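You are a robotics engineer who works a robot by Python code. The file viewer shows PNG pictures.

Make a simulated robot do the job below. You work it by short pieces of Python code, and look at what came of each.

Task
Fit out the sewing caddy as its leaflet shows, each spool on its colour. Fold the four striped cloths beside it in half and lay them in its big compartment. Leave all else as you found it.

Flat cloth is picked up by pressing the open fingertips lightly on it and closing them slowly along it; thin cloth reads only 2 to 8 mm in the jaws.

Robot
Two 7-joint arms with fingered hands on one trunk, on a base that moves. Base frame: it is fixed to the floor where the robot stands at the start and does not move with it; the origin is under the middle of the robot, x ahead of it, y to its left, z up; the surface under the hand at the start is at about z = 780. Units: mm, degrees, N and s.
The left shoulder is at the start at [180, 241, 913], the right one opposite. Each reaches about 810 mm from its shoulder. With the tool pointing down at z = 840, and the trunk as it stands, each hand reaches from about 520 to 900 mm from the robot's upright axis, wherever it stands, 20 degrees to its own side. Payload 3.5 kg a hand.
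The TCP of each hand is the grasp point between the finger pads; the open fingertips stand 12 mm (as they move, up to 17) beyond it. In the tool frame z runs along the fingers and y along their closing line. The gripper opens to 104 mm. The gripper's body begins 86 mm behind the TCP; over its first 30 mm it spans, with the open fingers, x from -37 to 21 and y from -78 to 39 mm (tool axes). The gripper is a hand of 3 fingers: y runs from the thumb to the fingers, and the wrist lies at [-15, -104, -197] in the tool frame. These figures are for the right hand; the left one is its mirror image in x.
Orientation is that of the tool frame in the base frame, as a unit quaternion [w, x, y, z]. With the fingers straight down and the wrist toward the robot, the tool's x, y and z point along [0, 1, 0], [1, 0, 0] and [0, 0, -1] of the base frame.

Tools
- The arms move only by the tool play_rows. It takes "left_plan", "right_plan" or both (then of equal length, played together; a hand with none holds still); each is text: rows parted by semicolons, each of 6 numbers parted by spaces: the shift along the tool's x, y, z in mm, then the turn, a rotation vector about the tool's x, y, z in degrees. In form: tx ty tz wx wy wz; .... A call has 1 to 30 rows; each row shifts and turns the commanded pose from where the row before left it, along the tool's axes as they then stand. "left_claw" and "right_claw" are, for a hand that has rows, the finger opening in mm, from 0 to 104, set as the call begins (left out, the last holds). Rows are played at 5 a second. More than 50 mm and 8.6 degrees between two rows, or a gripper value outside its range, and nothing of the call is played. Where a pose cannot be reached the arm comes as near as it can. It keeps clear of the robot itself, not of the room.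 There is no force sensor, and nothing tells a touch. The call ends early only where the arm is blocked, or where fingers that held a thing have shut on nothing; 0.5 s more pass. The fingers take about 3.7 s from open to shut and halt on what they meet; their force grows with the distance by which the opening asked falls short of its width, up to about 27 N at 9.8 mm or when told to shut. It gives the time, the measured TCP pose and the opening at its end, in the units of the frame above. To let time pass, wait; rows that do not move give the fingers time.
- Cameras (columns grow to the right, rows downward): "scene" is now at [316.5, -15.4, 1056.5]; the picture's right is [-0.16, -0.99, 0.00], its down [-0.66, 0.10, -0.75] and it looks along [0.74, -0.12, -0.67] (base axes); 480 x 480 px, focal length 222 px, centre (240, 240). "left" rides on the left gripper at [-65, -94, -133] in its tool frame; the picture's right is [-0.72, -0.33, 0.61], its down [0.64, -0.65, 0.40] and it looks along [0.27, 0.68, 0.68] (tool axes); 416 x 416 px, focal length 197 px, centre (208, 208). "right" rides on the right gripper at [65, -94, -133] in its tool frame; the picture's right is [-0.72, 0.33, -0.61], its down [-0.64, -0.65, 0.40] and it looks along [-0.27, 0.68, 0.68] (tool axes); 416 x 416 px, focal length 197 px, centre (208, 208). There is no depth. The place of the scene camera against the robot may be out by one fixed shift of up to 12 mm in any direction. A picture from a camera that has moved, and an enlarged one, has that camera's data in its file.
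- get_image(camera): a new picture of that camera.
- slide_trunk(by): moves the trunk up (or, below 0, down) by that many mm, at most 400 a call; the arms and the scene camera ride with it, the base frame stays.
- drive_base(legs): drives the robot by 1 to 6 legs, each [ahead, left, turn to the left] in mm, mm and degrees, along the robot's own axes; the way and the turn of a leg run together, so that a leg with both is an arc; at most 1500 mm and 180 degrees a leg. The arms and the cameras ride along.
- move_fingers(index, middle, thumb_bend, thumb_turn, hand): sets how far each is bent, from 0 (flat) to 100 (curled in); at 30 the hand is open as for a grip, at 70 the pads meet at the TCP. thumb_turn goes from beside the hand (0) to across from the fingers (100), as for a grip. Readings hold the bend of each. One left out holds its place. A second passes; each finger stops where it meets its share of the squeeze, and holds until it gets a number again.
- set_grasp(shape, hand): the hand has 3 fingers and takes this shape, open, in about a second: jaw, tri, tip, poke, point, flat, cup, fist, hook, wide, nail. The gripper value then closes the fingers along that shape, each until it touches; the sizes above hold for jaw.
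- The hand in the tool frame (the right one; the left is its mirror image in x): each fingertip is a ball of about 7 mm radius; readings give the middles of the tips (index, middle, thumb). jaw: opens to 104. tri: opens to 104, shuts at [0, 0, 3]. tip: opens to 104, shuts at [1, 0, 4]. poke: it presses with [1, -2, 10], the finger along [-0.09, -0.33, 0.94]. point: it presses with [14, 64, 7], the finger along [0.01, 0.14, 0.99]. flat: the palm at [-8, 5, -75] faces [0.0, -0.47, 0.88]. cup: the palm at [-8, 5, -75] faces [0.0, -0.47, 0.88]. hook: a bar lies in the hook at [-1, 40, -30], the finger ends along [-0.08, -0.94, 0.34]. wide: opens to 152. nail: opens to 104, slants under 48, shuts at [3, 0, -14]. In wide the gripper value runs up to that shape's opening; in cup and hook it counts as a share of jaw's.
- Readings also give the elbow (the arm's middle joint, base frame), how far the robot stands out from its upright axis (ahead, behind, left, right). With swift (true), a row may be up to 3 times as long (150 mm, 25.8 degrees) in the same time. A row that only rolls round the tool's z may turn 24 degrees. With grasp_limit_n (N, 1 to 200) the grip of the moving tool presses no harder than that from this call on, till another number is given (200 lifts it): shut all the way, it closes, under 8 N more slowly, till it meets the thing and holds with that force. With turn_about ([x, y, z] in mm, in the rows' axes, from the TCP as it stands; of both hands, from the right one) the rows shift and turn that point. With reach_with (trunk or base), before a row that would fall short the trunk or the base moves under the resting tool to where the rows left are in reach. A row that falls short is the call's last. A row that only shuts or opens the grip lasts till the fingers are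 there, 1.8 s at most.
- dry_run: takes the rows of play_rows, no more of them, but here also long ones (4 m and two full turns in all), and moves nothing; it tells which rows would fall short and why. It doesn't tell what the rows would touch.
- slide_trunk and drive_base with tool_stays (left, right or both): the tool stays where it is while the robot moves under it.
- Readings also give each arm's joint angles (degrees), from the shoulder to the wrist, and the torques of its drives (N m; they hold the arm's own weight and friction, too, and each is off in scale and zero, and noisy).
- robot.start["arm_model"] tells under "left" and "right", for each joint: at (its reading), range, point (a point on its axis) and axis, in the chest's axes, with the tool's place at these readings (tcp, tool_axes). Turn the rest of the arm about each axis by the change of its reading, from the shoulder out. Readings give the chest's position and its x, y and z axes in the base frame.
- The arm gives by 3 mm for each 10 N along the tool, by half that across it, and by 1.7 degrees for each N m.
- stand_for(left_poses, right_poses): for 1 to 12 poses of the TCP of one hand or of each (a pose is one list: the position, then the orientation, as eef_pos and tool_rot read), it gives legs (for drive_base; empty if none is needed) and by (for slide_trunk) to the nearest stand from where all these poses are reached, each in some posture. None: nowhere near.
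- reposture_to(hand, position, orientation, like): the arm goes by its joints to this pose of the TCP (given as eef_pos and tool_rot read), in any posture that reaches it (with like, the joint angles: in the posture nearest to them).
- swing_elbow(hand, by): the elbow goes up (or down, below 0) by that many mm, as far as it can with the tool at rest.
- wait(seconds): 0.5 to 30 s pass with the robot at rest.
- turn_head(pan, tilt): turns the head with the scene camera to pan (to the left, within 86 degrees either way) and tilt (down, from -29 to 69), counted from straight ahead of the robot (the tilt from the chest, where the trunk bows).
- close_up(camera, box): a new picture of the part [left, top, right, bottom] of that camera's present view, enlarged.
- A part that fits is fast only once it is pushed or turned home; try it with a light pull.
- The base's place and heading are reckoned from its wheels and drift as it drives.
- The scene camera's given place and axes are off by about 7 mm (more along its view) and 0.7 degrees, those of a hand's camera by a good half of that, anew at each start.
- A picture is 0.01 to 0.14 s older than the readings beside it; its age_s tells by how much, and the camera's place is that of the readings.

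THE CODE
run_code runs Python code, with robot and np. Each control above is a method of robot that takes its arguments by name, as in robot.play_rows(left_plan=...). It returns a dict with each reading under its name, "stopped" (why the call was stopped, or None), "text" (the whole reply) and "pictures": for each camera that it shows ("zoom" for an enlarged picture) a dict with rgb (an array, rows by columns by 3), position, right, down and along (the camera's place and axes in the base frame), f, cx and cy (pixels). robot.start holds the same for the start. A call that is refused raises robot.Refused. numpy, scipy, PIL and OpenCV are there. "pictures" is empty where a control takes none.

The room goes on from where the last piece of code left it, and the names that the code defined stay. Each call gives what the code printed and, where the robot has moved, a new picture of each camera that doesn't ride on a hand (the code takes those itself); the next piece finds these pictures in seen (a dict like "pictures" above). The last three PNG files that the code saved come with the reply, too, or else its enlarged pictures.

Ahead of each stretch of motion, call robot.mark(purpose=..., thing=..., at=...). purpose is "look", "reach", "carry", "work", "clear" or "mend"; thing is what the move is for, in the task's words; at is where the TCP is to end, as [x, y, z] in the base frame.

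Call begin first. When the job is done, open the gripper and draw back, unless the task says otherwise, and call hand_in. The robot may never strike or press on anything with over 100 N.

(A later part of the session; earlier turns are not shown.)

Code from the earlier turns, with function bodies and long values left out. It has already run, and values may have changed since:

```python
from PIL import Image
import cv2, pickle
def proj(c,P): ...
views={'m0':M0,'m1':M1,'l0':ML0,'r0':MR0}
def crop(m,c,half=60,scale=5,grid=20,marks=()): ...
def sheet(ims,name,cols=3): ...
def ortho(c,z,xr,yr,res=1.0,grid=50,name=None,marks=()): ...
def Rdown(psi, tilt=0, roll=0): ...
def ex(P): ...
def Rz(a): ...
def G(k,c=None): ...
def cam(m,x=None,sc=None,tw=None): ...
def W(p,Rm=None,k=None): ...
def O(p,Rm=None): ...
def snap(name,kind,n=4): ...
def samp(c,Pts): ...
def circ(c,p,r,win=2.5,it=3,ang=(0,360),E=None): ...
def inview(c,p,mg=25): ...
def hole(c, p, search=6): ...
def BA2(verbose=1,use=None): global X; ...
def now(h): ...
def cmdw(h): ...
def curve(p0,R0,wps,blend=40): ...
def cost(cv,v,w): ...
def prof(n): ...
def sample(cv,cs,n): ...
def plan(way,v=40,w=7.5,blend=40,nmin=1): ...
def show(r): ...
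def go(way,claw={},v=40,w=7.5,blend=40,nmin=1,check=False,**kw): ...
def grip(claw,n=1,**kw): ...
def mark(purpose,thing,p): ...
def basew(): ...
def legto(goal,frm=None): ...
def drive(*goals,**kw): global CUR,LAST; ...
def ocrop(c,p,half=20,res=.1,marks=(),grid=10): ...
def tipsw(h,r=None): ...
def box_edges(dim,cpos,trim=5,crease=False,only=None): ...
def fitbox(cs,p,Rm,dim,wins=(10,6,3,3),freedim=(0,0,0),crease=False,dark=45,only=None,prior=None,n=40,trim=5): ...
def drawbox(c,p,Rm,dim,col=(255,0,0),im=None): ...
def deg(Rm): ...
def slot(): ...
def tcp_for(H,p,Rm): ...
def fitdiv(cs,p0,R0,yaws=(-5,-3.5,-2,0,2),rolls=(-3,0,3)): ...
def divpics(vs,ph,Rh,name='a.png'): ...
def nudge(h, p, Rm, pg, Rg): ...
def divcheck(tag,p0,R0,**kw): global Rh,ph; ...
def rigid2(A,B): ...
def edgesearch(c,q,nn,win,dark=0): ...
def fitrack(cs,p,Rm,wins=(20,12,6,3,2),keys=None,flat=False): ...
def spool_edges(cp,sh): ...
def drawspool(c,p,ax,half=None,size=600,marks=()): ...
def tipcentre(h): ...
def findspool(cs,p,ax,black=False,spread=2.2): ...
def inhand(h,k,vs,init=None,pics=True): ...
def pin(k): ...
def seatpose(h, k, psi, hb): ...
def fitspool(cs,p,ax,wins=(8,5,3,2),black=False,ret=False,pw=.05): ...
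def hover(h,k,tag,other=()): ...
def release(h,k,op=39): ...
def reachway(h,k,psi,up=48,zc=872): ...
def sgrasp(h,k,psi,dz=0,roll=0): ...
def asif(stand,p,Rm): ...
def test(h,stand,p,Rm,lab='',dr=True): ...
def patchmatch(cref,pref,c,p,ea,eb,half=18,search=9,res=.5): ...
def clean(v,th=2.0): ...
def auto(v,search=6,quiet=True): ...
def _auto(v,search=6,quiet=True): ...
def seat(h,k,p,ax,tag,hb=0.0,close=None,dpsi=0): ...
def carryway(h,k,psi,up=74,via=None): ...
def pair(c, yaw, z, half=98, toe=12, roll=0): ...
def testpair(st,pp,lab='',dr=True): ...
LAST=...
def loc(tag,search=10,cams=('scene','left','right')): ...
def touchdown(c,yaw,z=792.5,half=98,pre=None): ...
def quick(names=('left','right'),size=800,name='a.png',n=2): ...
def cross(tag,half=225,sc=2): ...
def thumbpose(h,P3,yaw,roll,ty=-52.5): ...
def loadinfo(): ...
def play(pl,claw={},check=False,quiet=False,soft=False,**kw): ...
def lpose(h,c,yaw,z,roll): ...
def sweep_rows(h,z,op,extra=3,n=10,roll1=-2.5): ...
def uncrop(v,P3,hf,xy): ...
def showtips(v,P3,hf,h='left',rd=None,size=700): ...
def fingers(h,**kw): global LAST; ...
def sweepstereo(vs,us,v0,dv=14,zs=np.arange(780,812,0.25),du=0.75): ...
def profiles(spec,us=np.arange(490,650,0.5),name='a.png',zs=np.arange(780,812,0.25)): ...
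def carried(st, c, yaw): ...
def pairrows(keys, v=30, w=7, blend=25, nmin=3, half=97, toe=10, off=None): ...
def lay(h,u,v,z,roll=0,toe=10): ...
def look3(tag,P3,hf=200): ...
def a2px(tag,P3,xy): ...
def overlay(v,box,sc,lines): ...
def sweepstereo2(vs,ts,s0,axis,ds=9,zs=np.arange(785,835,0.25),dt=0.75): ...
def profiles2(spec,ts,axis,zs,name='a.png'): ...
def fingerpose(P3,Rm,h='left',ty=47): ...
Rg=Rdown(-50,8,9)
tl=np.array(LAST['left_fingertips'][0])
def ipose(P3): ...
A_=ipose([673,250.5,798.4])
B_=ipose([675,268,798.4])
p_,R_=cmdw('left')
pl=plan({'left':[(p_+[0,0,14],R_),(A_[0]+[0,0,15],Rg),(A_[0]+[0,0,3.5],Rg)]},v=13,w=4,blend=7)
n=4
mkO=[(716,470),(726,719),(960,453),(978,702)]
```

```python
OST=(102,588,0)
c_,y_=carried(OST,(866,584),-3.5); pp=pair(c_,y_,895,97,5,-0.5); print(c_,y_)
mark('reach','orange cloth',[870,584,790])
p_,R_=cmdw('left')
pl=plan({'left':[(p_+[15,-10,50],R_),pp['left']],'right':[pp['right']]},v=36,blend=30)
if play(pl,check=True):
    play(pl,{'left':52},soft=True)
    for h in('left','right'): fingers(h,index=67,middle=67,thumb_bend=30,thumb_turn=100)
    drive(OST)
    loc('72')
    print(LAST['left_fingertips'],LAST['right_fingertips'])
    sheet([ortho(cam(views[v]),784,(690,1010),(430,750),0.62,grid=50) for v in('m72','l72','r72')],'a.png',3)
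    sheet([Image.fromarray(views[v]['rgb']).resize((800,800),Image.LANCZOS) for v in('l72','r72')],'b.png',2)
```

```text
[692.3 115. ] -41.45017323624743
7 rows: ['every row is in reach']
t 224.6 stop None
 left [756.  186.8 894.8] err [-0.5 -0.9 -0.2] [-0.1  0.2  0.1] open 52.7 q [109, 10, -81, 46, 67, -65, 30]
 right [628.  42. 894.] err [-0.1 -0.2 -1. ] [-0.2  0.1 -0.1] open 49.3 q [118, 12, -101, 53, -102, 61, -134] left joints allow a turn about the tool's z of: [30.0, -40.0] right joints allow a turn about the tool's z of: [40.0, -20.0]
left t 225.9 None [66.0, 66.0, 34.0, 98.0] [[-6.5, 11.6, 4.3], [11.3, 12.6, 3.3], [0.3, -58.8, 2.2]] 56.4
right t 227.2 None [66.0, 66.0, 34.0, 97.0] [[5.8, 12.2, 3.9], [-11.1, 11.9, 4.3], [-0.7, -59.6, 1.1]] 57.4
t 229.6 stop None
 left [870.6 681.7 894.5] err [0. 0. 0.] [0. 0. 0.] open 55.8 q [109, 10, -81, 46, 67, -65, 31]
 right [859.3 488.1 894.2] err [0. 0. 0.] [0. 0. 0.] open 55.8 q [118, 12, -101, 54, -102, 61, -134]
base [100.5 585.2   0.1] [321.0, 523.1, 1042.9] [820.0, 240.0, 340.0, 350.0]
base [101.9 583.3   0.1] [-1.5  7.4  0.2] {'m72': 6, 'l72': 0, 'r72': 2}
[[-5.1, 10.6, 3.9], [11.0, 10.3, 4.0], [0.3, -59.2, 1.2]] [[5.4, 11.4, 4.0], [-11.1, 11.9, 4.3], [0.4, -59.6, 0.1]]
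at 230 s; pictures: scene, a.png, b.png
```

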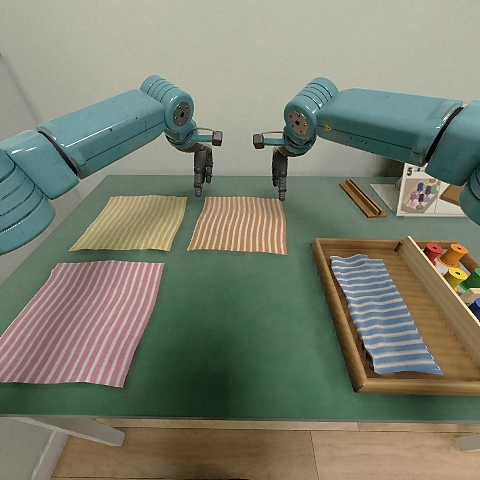

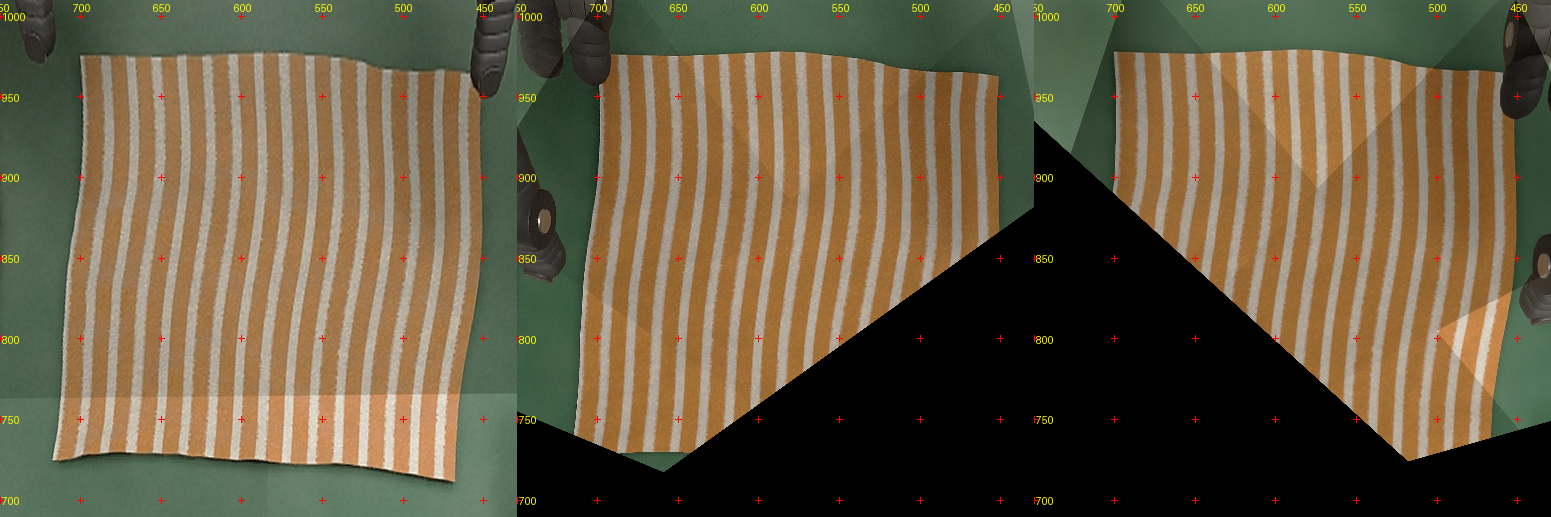

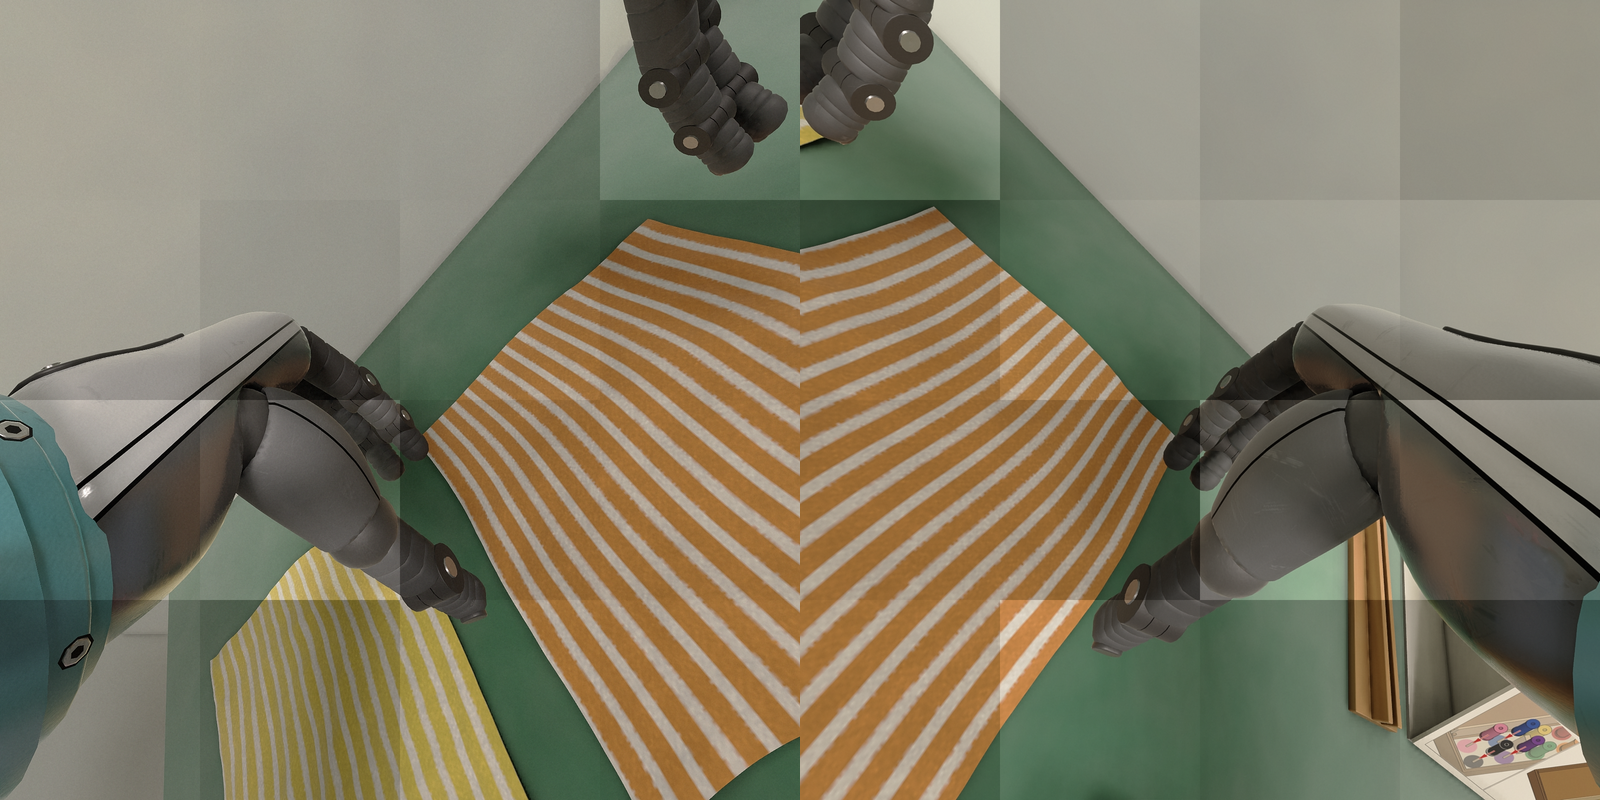

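```python
def edges(v,v0,ur,z=784,hue=None):
    # near and far hem along u at lateral place v0, from the cloth/table colour change
    c=cam(views[v]); us=np.arange(ur[0],ur[1],0.25); out=[]
    uu,vv=np.meshgrid(us,np.linspace(v0-8,v0+8,17),indexing='ij'); q=proj(c,np.stack([uu,vv,np.full_like(uu,z)],-1)).astype(np.float32)-0.5
    p=cv2.remap(c['rgb'],q[...,0],q[...,1],cv2.INTER_LINEAR).astype(float); m=((p[...,0]>0.9*p[...,1])&(p[...,0]>70)).mean(1)>0.5
    lab,n=ndi.label(m)
    if n==0: return None
    i=np.argmax(np.bincount(lab)[1:])+1; w=us[lab==i]; return w[0],w[-1]
import scipy.ndimage as ndi
for v0 in(690,680,670,495,485,475): print(v0,{v:edges(v,v0,(690,1010)) for v in('m72','l72','r72')})
ims=[]
for vs,v0 in((('l72','r72'),675),(('l72','m72'),675),(('l72','r72'),485),(('r72','m72'),485)):
    ts=np.arange(770,990,0.75); C,zs=sweepstereo2(vs,ts,v0,0,zs=np.arange(776,796,0.25))
    print(vs,v0,[(int(t),float(zs[c.argmax()])) for t,c in list(zip(ts,C))[::14] if c.max()>0.9])
```

```text
690 {'m72': (np.float64(728.75), np.float64(976.5)), 'l72': (np.float64(730.25), np.float64(976.5)), 'r72': (np.float64(880.5), np.float64(978.0))}
680 {'m72': (np.float64(729.75), np.float64(977.25)), 'l72': (np.float64(729.75), np.float64(976.25)), 'r72': (np.float64(871.5), np.float64(977.75))}
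670 {'m72': (np.float64(729.5), np.float64(977.25)), 'l72': (np.float64(730.25), np.float64(976.25)), 'r72': (np.float64(862.25), np.float64(977.75))}
495 {'m72': (np.float64(716.25), np.float64(967.25)), 'l72': (np.float64(835.25), np.float64(966.0)), 'r72': (np.float64(731.0), np.float64(967.25))}
485 {'m72': (np.float64(714.25), np.float64(966.5)), 'l72': (np.float64(842.5), np.float64(965.5)), 'r72': (np.float64(733.75), np.float64(966.5))}
475 {'m72': (np.float64(712.75), np.float64(967.5)), 'l72': (np.float64(849.75), np.float64(965.5)), 'r72': (np.float64(736.75), np.float64(966.5))}
('l72', 'r72') 675 [(885, 785.25), (896, 784.0), (906, 783.75), (917, 784.5), (927, 784.25), (938, 783.75), (948, 784.25), (959, 784.0), (969, 783.75)]
('l72', 'm72') 675 [(770, 784.0), (780, 782.25), (791, 784.0), (801, 784.0), (812, 784.5), (822, 785.5), (833, 784.5), (843, 784.0), (854, 782.5), (864, 782.25), (875, 782.5), (885, 783.25), (896, 782.0), (906, 781.75), (917, 780.5), (927, 780.75), (938, 794.0), (948, 788.75), (959, 791.5), (969, 785.25), (980, 776.0)]
('l72', 'r72') 485 [(854, 784.5), (864, 784.5), (875, 783.25), (885, 783.5), (896, 783.75), (906, 783.25), (917, 783.5), (927, 784.0), (938, 783.25), (948, 783.75), (959, 784.75)]
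('r72', 'm72') 485 [(770, 782.75), (780, 783.0), (791, 782.0), (801, 783.25), (812, 783.75), (822, 783.0), (833, 783.25), (843, 784.5), (854, 784.75), (864, 782.75), (875, 786.0), (885, 785.0), (896, 783.75), (906, 780.75), (917, 779.25), (927, 777.75), (938, 776.25), (948, 785.25), (959, 783.0), (969, 776.0)]
at 230 s; pictures: none, as the robot has not moved
```

```python
def pinchpose(h,mid,psi,ztip):
    T_=np.array(LAST[h+'_fingertips']); f=T_[:2].mean(0); t=T_[2]
    roll=-np.degrees(np.arctan2(f[2]-t[2],f[1]-t[1]))*0.92
    Rm=Rdown(psi,0,roll); c=np.array([0,(f[1]+t[1])/2,(f[2]+t[2])/2])
    return np.array([mid[0],mid[1],ztip])-Rm@c,Rm
def land(pp,v=30):
    pl=plan({h:[(pp[h][0]+[0,0,30],pp[h][1]),(pp[h][0]+[0,0,14],pp[h][1])] for h in pp},v=v,blend=12)
    for dz in(8,4,1.5,0):
        for h in pl: pl[h].append((pp[h][0]+[0,0,dz],pp[h][1]))
    if play(pl,check=True): play(pl,soft=True)
    for h in pp: print(h,np.round(tipsw(h),1).tolist(),LAST[h+'_fingertips'])
pp={'left':pinchpose('left',(853.2,679),-8,786.4),'right':pinchpose('right',(840.5,481.5),-1,786.8)}
print(pp['left'][0],pp['right'][0])
mark('reach','orange cloth',(pp['left'][0]+pp['right'][0])/2)
land(pp)
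cross('73',300,1)
mk=[(*t[:2],7) for h in pp for t in tipsw(h)]
sheet([ortho(cam(views[v]),784,(690,1010),(430,750),0.62,grid=50,marks=mk) for v in('m73','l73','r73')],'b.png',3)
```

```text
[877.2 675.6 789.9] [864.3 481.1 790.2]
9 rows: ['every row is in reach']
t 231.6 stop None
 left [877.1 675.7 791.7] err [-0.1  0.   1.8] [ 0.1 -0.1  0.2] open 55.8 q [99, 10, -83, 46, 58, -55, 36]
 right [864.2 481.3 793.5] err [-0.1  0.2  3.3] [-0.2  0.2  0.2] open 55.8 q [109, 12, -106, 55, -113, 52, -122] left joints allow a turn about the tool's z of: [30.0, -40.0] right joints allow a turn about the tool's z of: [40.0, -30.0]
left [[887.1, 669.2, 788.2], [889.0, 685.2, 788.1], [818.6, 684.0, 788.2]] [[-5.1, 10.6, 3.9], [11.0, 10.3, 4.0], [0.3, -59.2, 1.2]]
right [[875.9, 486.6, 790.0], [876.2, 470.1, 789.8], [804.7, 482.5, 790.5]] [[5.4, 11.4, 4.0], [-11.1, 11.9, 4.3], [0.4, -59.6, 0.1]]
at 232 s; pictures: scene, a.png, b.png
```

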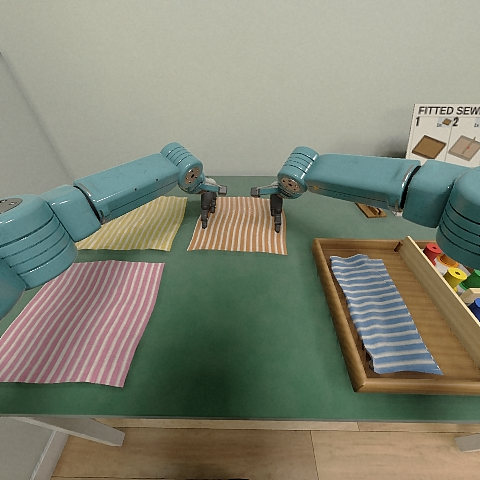

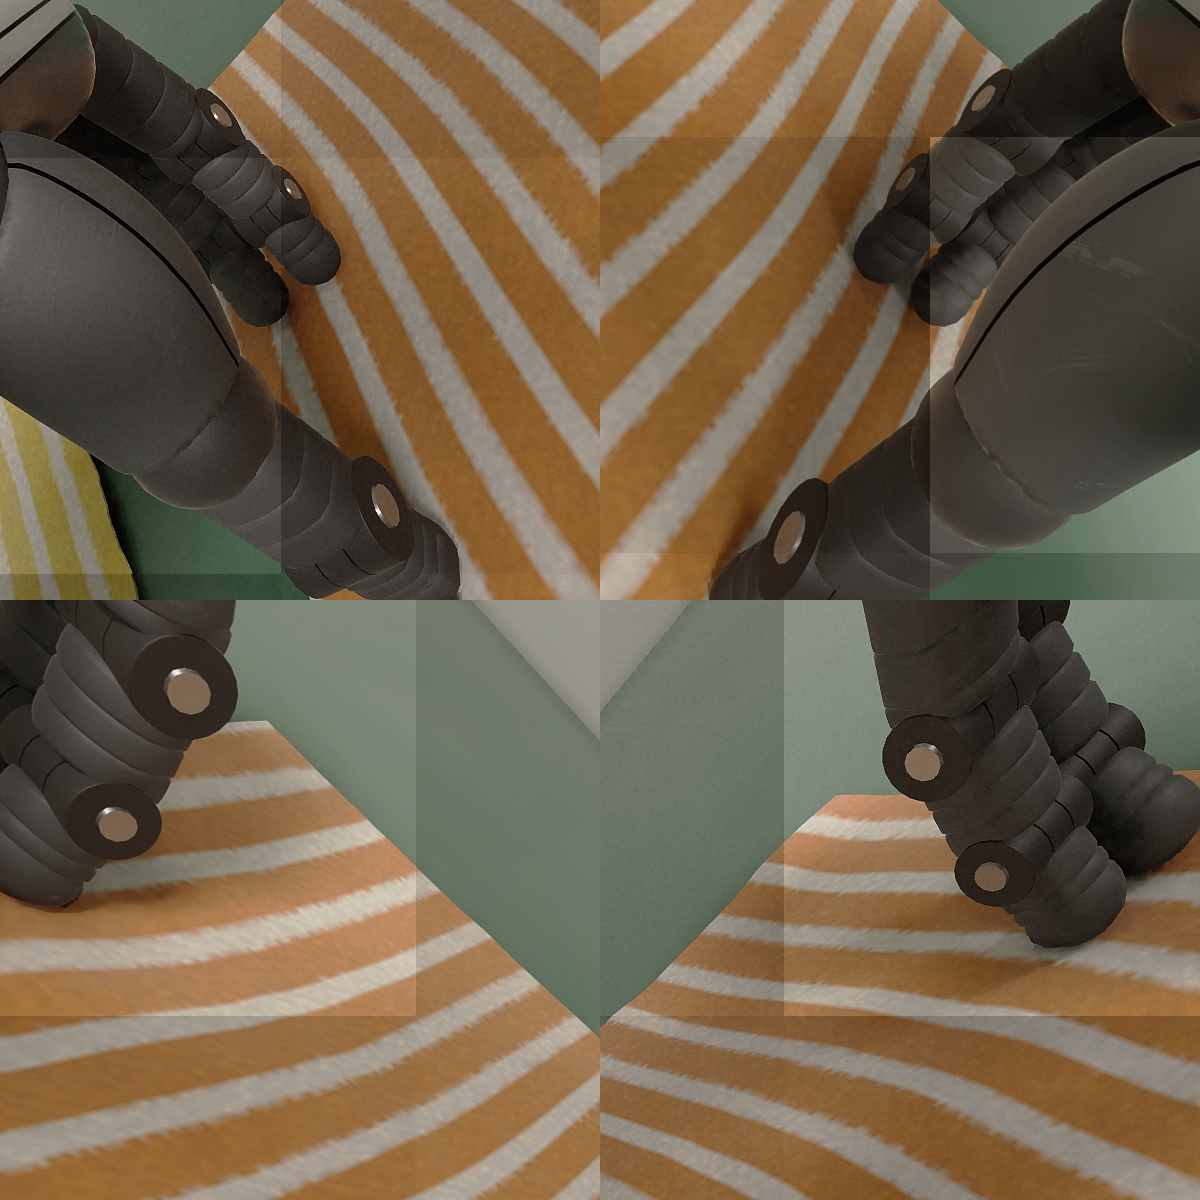

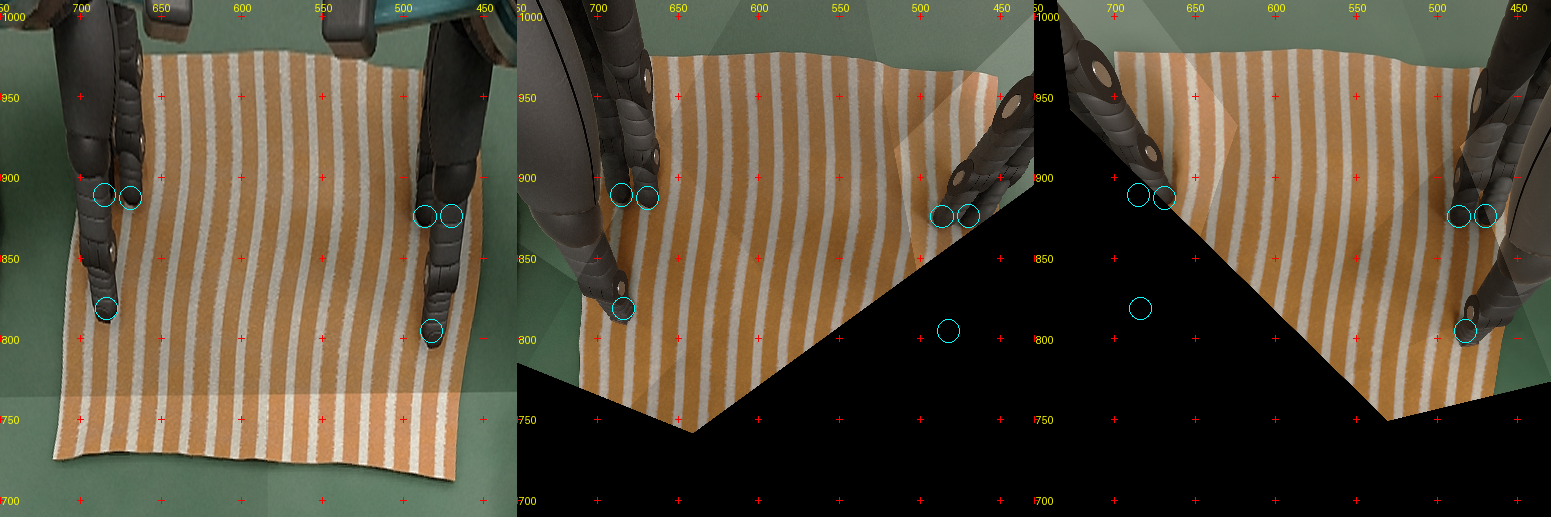

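```python
print(LAST['left_joint torques'],LAST['right_joint torques'])
play({'right':[(cmdw('right')[0]+[0,0,-1.3],cmdw('right')[1])],'left':[(cmdw('left')[0]+[0,0,-0.3],cmdw('left')[1])]})
print(LAST['left_joint torques'],LAST['right_joint torques'])
for h in('left','right'): print(h,np.round(tipsw(h),1).tolist(),LAST[h+'_fingertips'])
mark('work','orange cloth',(pp['left'][0]+pp['right'][0])/2)
for h in('left','right'): fingers(h,thumb_bend=52)
for h in('left','right'): print(h,np.round(tipsw(h),1).tolist(),LAST[h+'_fingertips'])
cross('74',300,1)
mk=[(*t[:2],7) for h in pp for t in tipsw(h)]
sheet([ortho(cam(views[v]),784,(690,1010),(430,750),0.62,grid=50,marks=mk) for v in('m74','l74','r74')],'b.png',3)
```

```text
[13.66, -0.96, 3.54, -0.44, -0.03, 0.27, -0.29] [12.48, -1.03, 4.33, -1.03, 0.03, 0.07, -0.04]
t 231.9 stop None
 left [877.1 675.6 791.7] err [-0.2  0.   2.1] [0.1 0.  0.1] open 55.8 q [99, 10, -83, 46, 58, -55, 36]
 right [864.3 481.4 793.3] err [-0.   0.4  4.4] [-0.2  0.4  0.2] open 55.8 q [109, 12, -106, 55, -113, 52, -123] left joints allow a turn about the tool's z of: [30.0, -40.0] right joints allow a turn about the tool's z of: [40.0, -30.0]
[14.14, -0.98, 3.24, -0.18, 0.02, 0.19, -0.22] [11.13, -1.23, 3.77, -0.66, 0.13, 0.0, -0.06]
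left [[887.0, 669.1, 788.2], [888.9, 685.1, 788.1], [818.5, 684.0, 788.4]] [[-5.1, 10.6, 3.9], [11.0, 10.3, 4.0], [0.3, -59.2, 1.2]]
right [[875.9, 486.7, 789.8], [876.2, 470.2, 789.6], [804.8, 482.6, 790.5]] [[5.4, 11.4, 4.0], [-11.1, 11.9, 4.3], [0.4, -59.6, 0.1]]
left t 233.1 None [67.0, 67.0, 51.0, 100.0] [[-5.1, 10.6, 3.9], [11.0, 10.3, 4.0], [1.0, -38.4, 3.0]] 35.3
right t 234.4 None [67.0, 67.0, 49.0, 100.0] [[5.4, 11.4, 4.0], [-11.1, 11.9, 4.3], [-0.9, -41.6, 3.2]] 38.8
left [[885.1, 668.9, 789.3], [887.0, 684.9, 789.3], [839.3, 681.2, 788.2]] [[-5.1, 10.6, 3.9], [11.0, 10.3, 4.0], [0.8, -36.4, 3.5]]
right [[872.7, 487.9, 790.6], [873.0, 471.4, 790.4], [819.6, 482.2, 789.4]] [[5.4, 11.4, 4.0], [-11.1, 11.9, 4.3], [-0.9, -41.6, 3.2]]
at 234 s; pictures: scene, a.png, b.png
```

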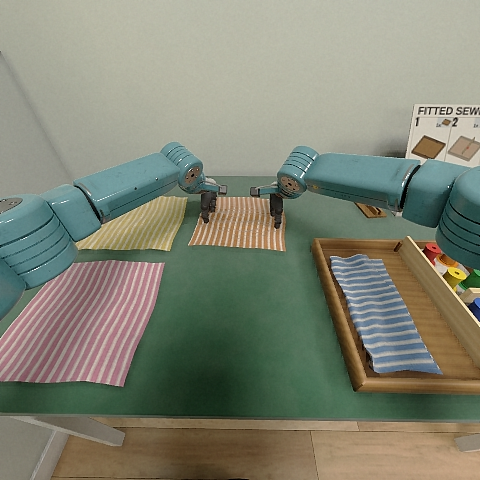

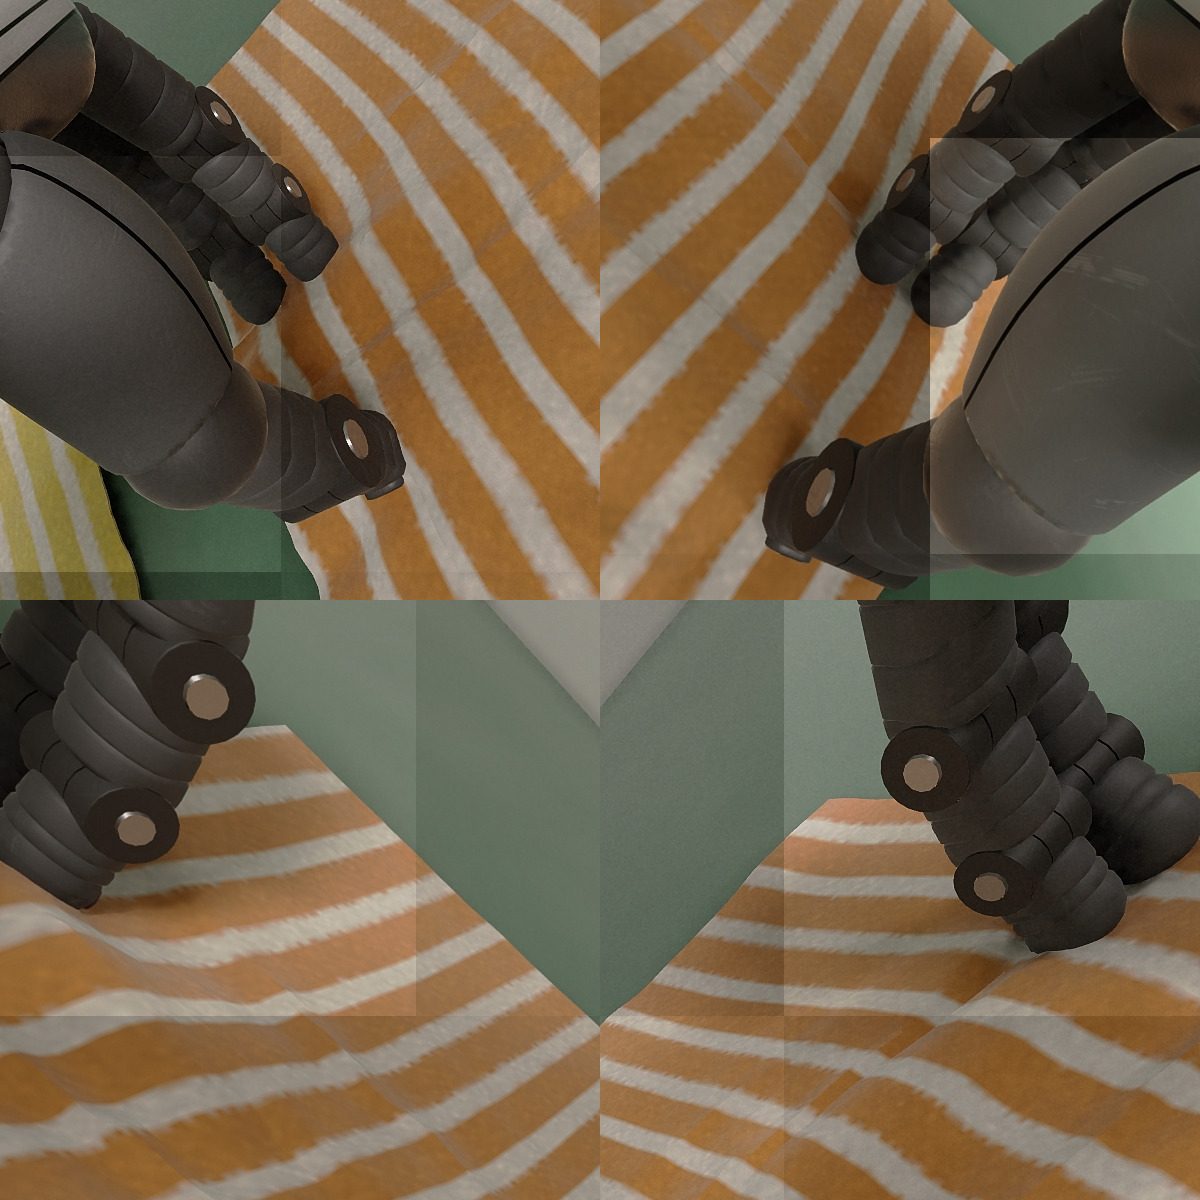

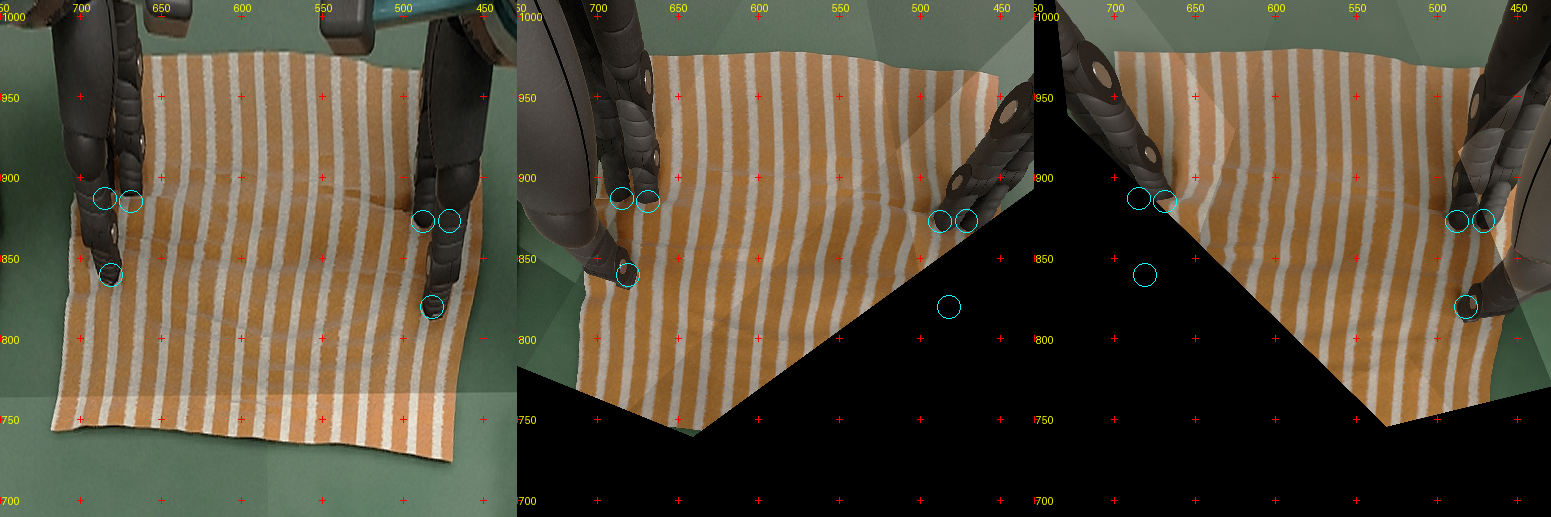

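```python
profiles2([(('l74','r74'),655),(('l74','r74'),620),(('l74','r74'),540),(('l74','r74'),505),(('l74','m74'),660),(('r74','m74'),503)],np.arange(790,940,0.5),0,np.arange(778,803,0.25))
```

```text
at 234 s; pictures: a.png
```

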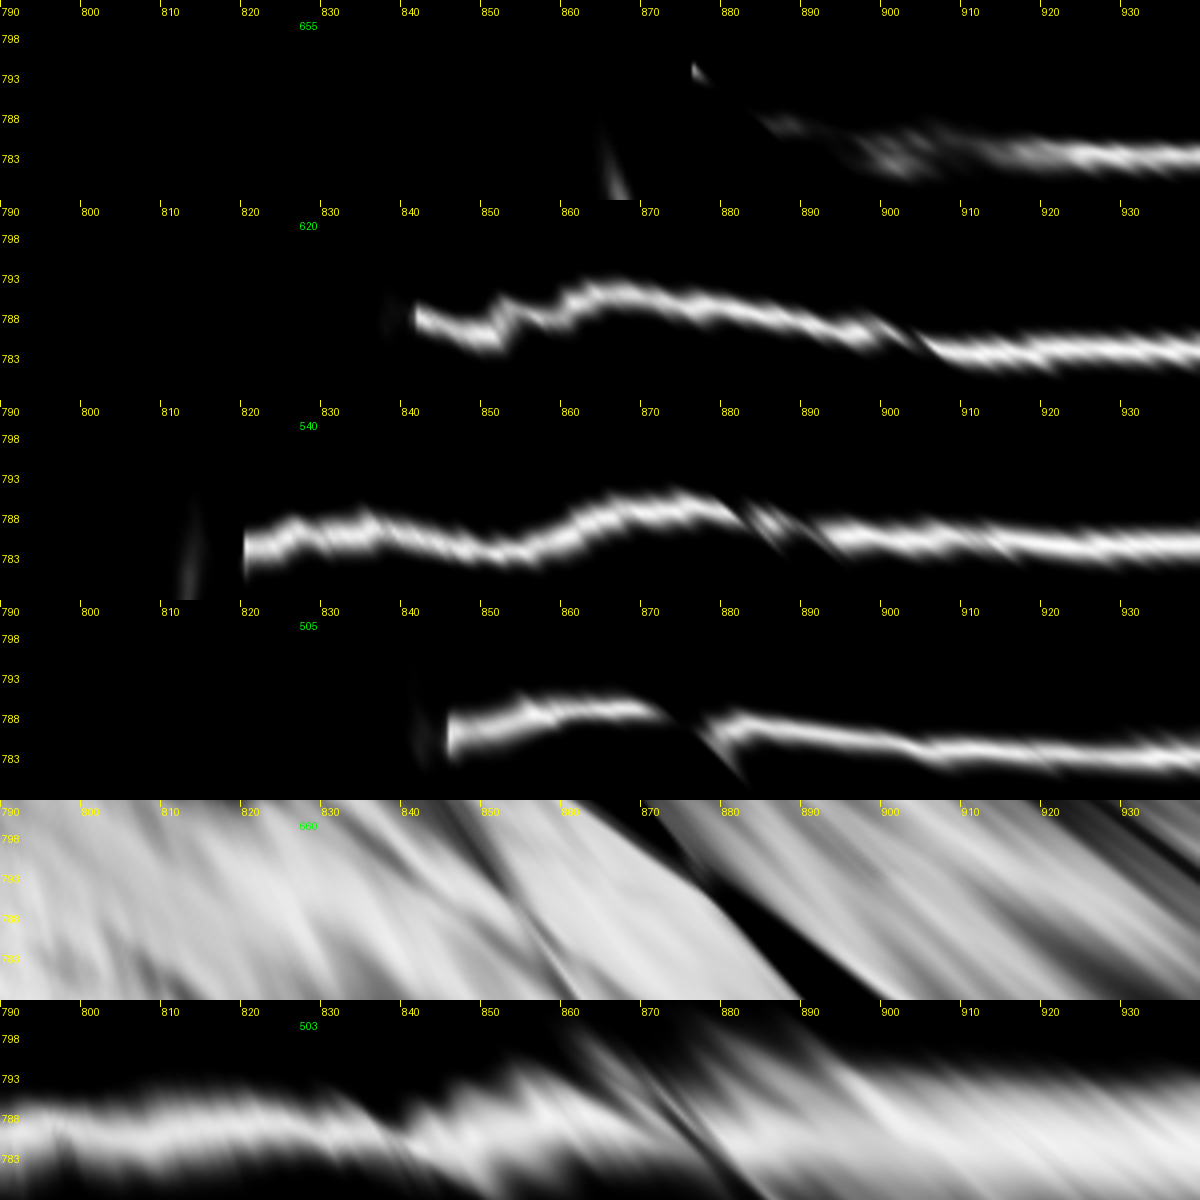

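```python
play({'right':[(cmdw('right')[0]+[0,0,1.3],cmdw('right')[1])]},quiet=True)
for h in('right','left'): fingers(h,thumb_bend=62)
for h in('left','right'): print(h,np.round(tipsw(h),1).tolist(),LAST[h+'_fingertips'])
cross('75',300,1)
mk=[(*t[:2],7) for h in pp for t in tipsw(h)]
sheet([ortho(cam(views[v]),784,(690,1010),(430,750),0.62,grid=50,marks=mk) for v in('m75','l75','r75')],'b.png',3)
profiles2([(('l75','r75'),v) for v in(655,620,580,540,505)],np.arange(790,940,0.5),0,np.arange(778,810,0.25),'c.png')
```

```text
right t 236.1 None [67.0, 67.0, 58.0, 100.0] [[5.4, 11.4, 4.0], [-11.1, 11.9, 4.3], [-1.8, -28.0, 4.2]] 24.2
left t 237.5 None [68.0, 67.0, 63.0, 100.0] [[-4.8, 9.8, 4.7], [11.0, 10.3, 4.0], [-0.5, -13.6, 2.4]] 9.6
left [[886.1, 669.1, 787.1], [888.7, 684.7, 787.8], [863.4, 676.5, 788.5]] [[-4.8, 9.8, 4.7], [11.0, 10.3, 4.0], [-0.5, -13.6, 2.4]]
right [[873.9, 487.9, 790.1], [874.9, 471.2, 789.9], [853.7, 482.7, 792.0]] [[6.3, 9.9, 3.7], [-10.4, 11.1, 4.0], [0.8, -10.1, 0.8]]
at 238 s; pictures: scene, a.png, b.png, c.png
```

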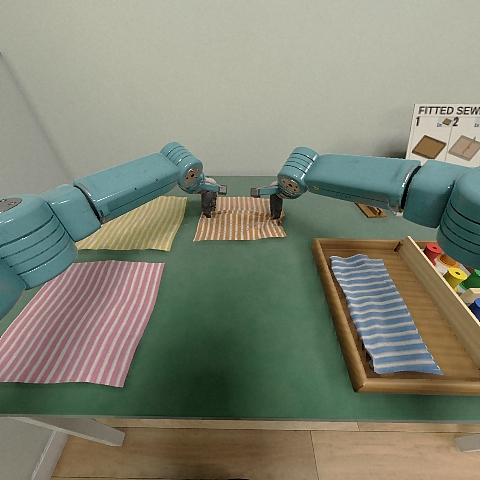

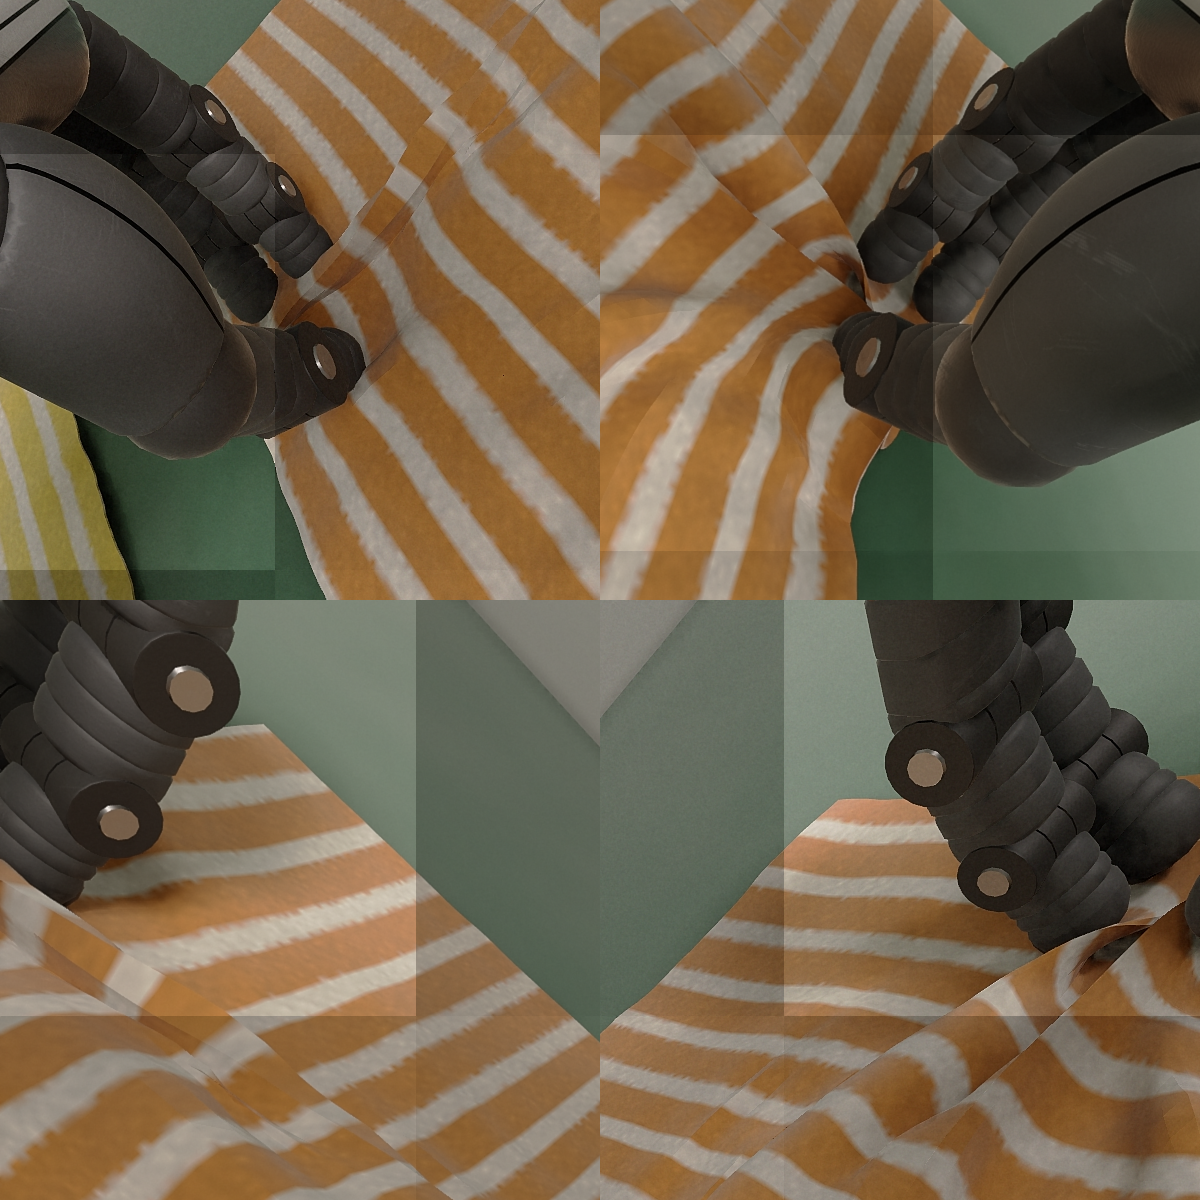

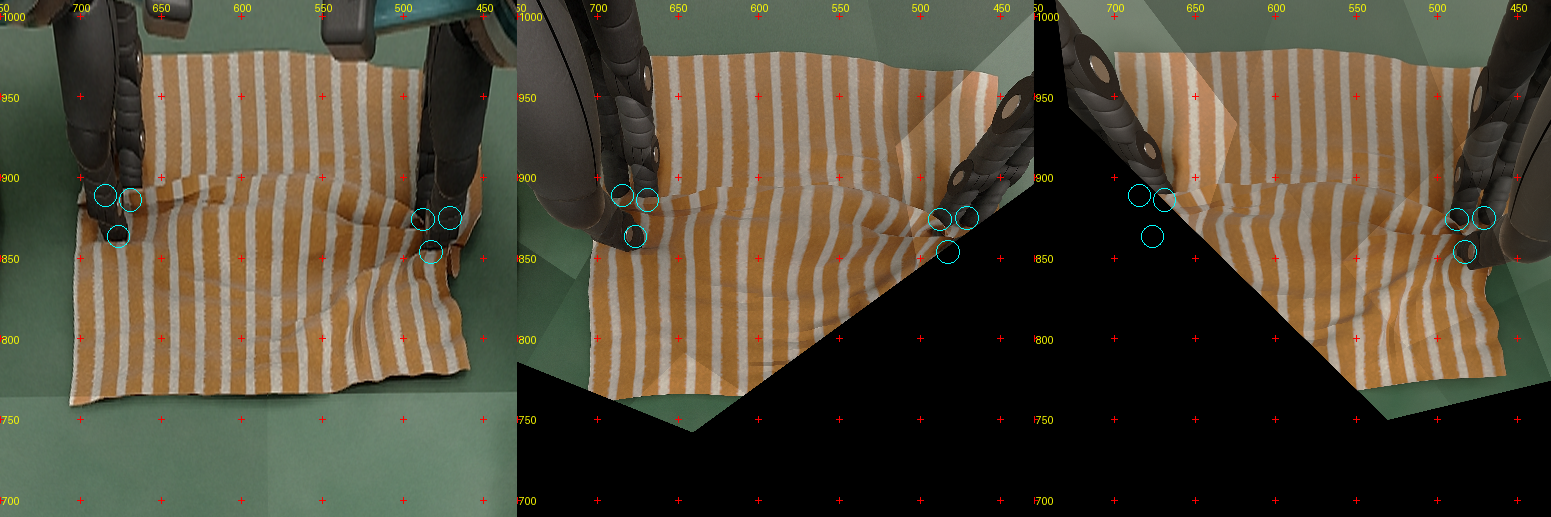

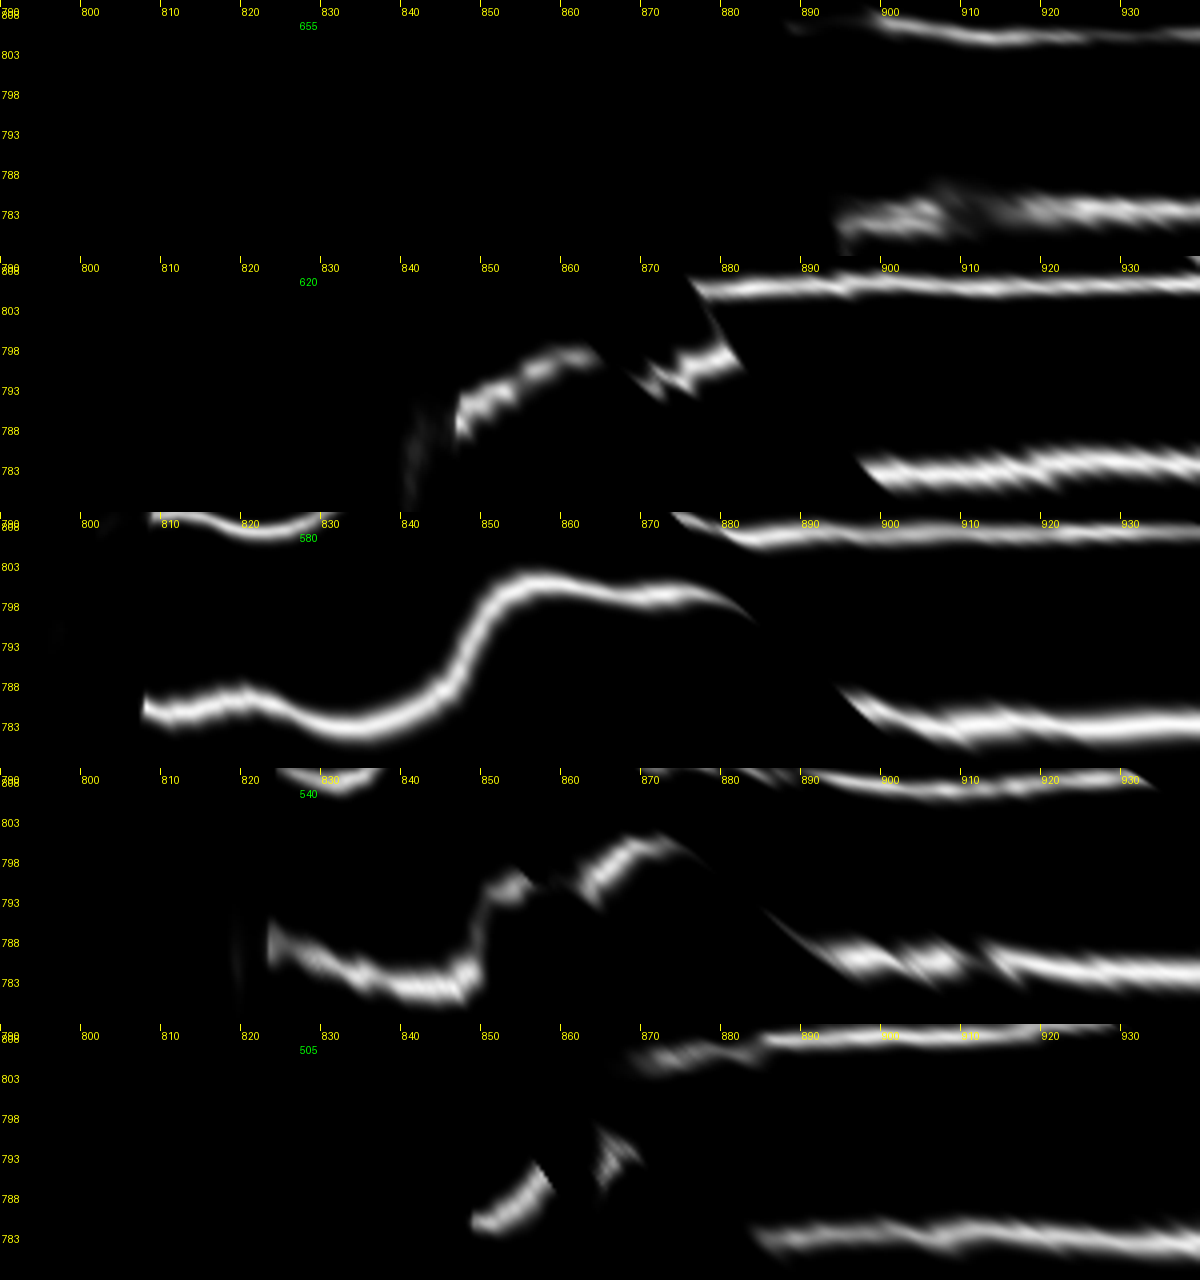

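```python
def closeups(tag,hf=130):
    ims=[]
    for v,h in(('l','left'),('r','right'),('r','left'),('l','right')):
        c=cam(views[v+tag]); q=np.clip(proj(c,tipsw(h,views[v+tag]['rd']).mean(0)),hf,1664-hf); ims.append(crop(views[v+tag],q,hf,1,0).resize((650,650),Image.BICUBIC))
    sheet(ims,'a.png',2)
    c=cam(views['m'+tag]); sheet([crop(views['m'+tag],proj(c,now(h)[0]),80,4,0) for h in('left','right')],'b.png',2)
closeups('75'); print(LAST['left_opening'],LAST['right_opening'],LAST['right_bend'])
```

```text
9.6 5.6 [68.0, 67.0, 64.0, 100.0]
at 238 s; pictures: a.png, b.png
```

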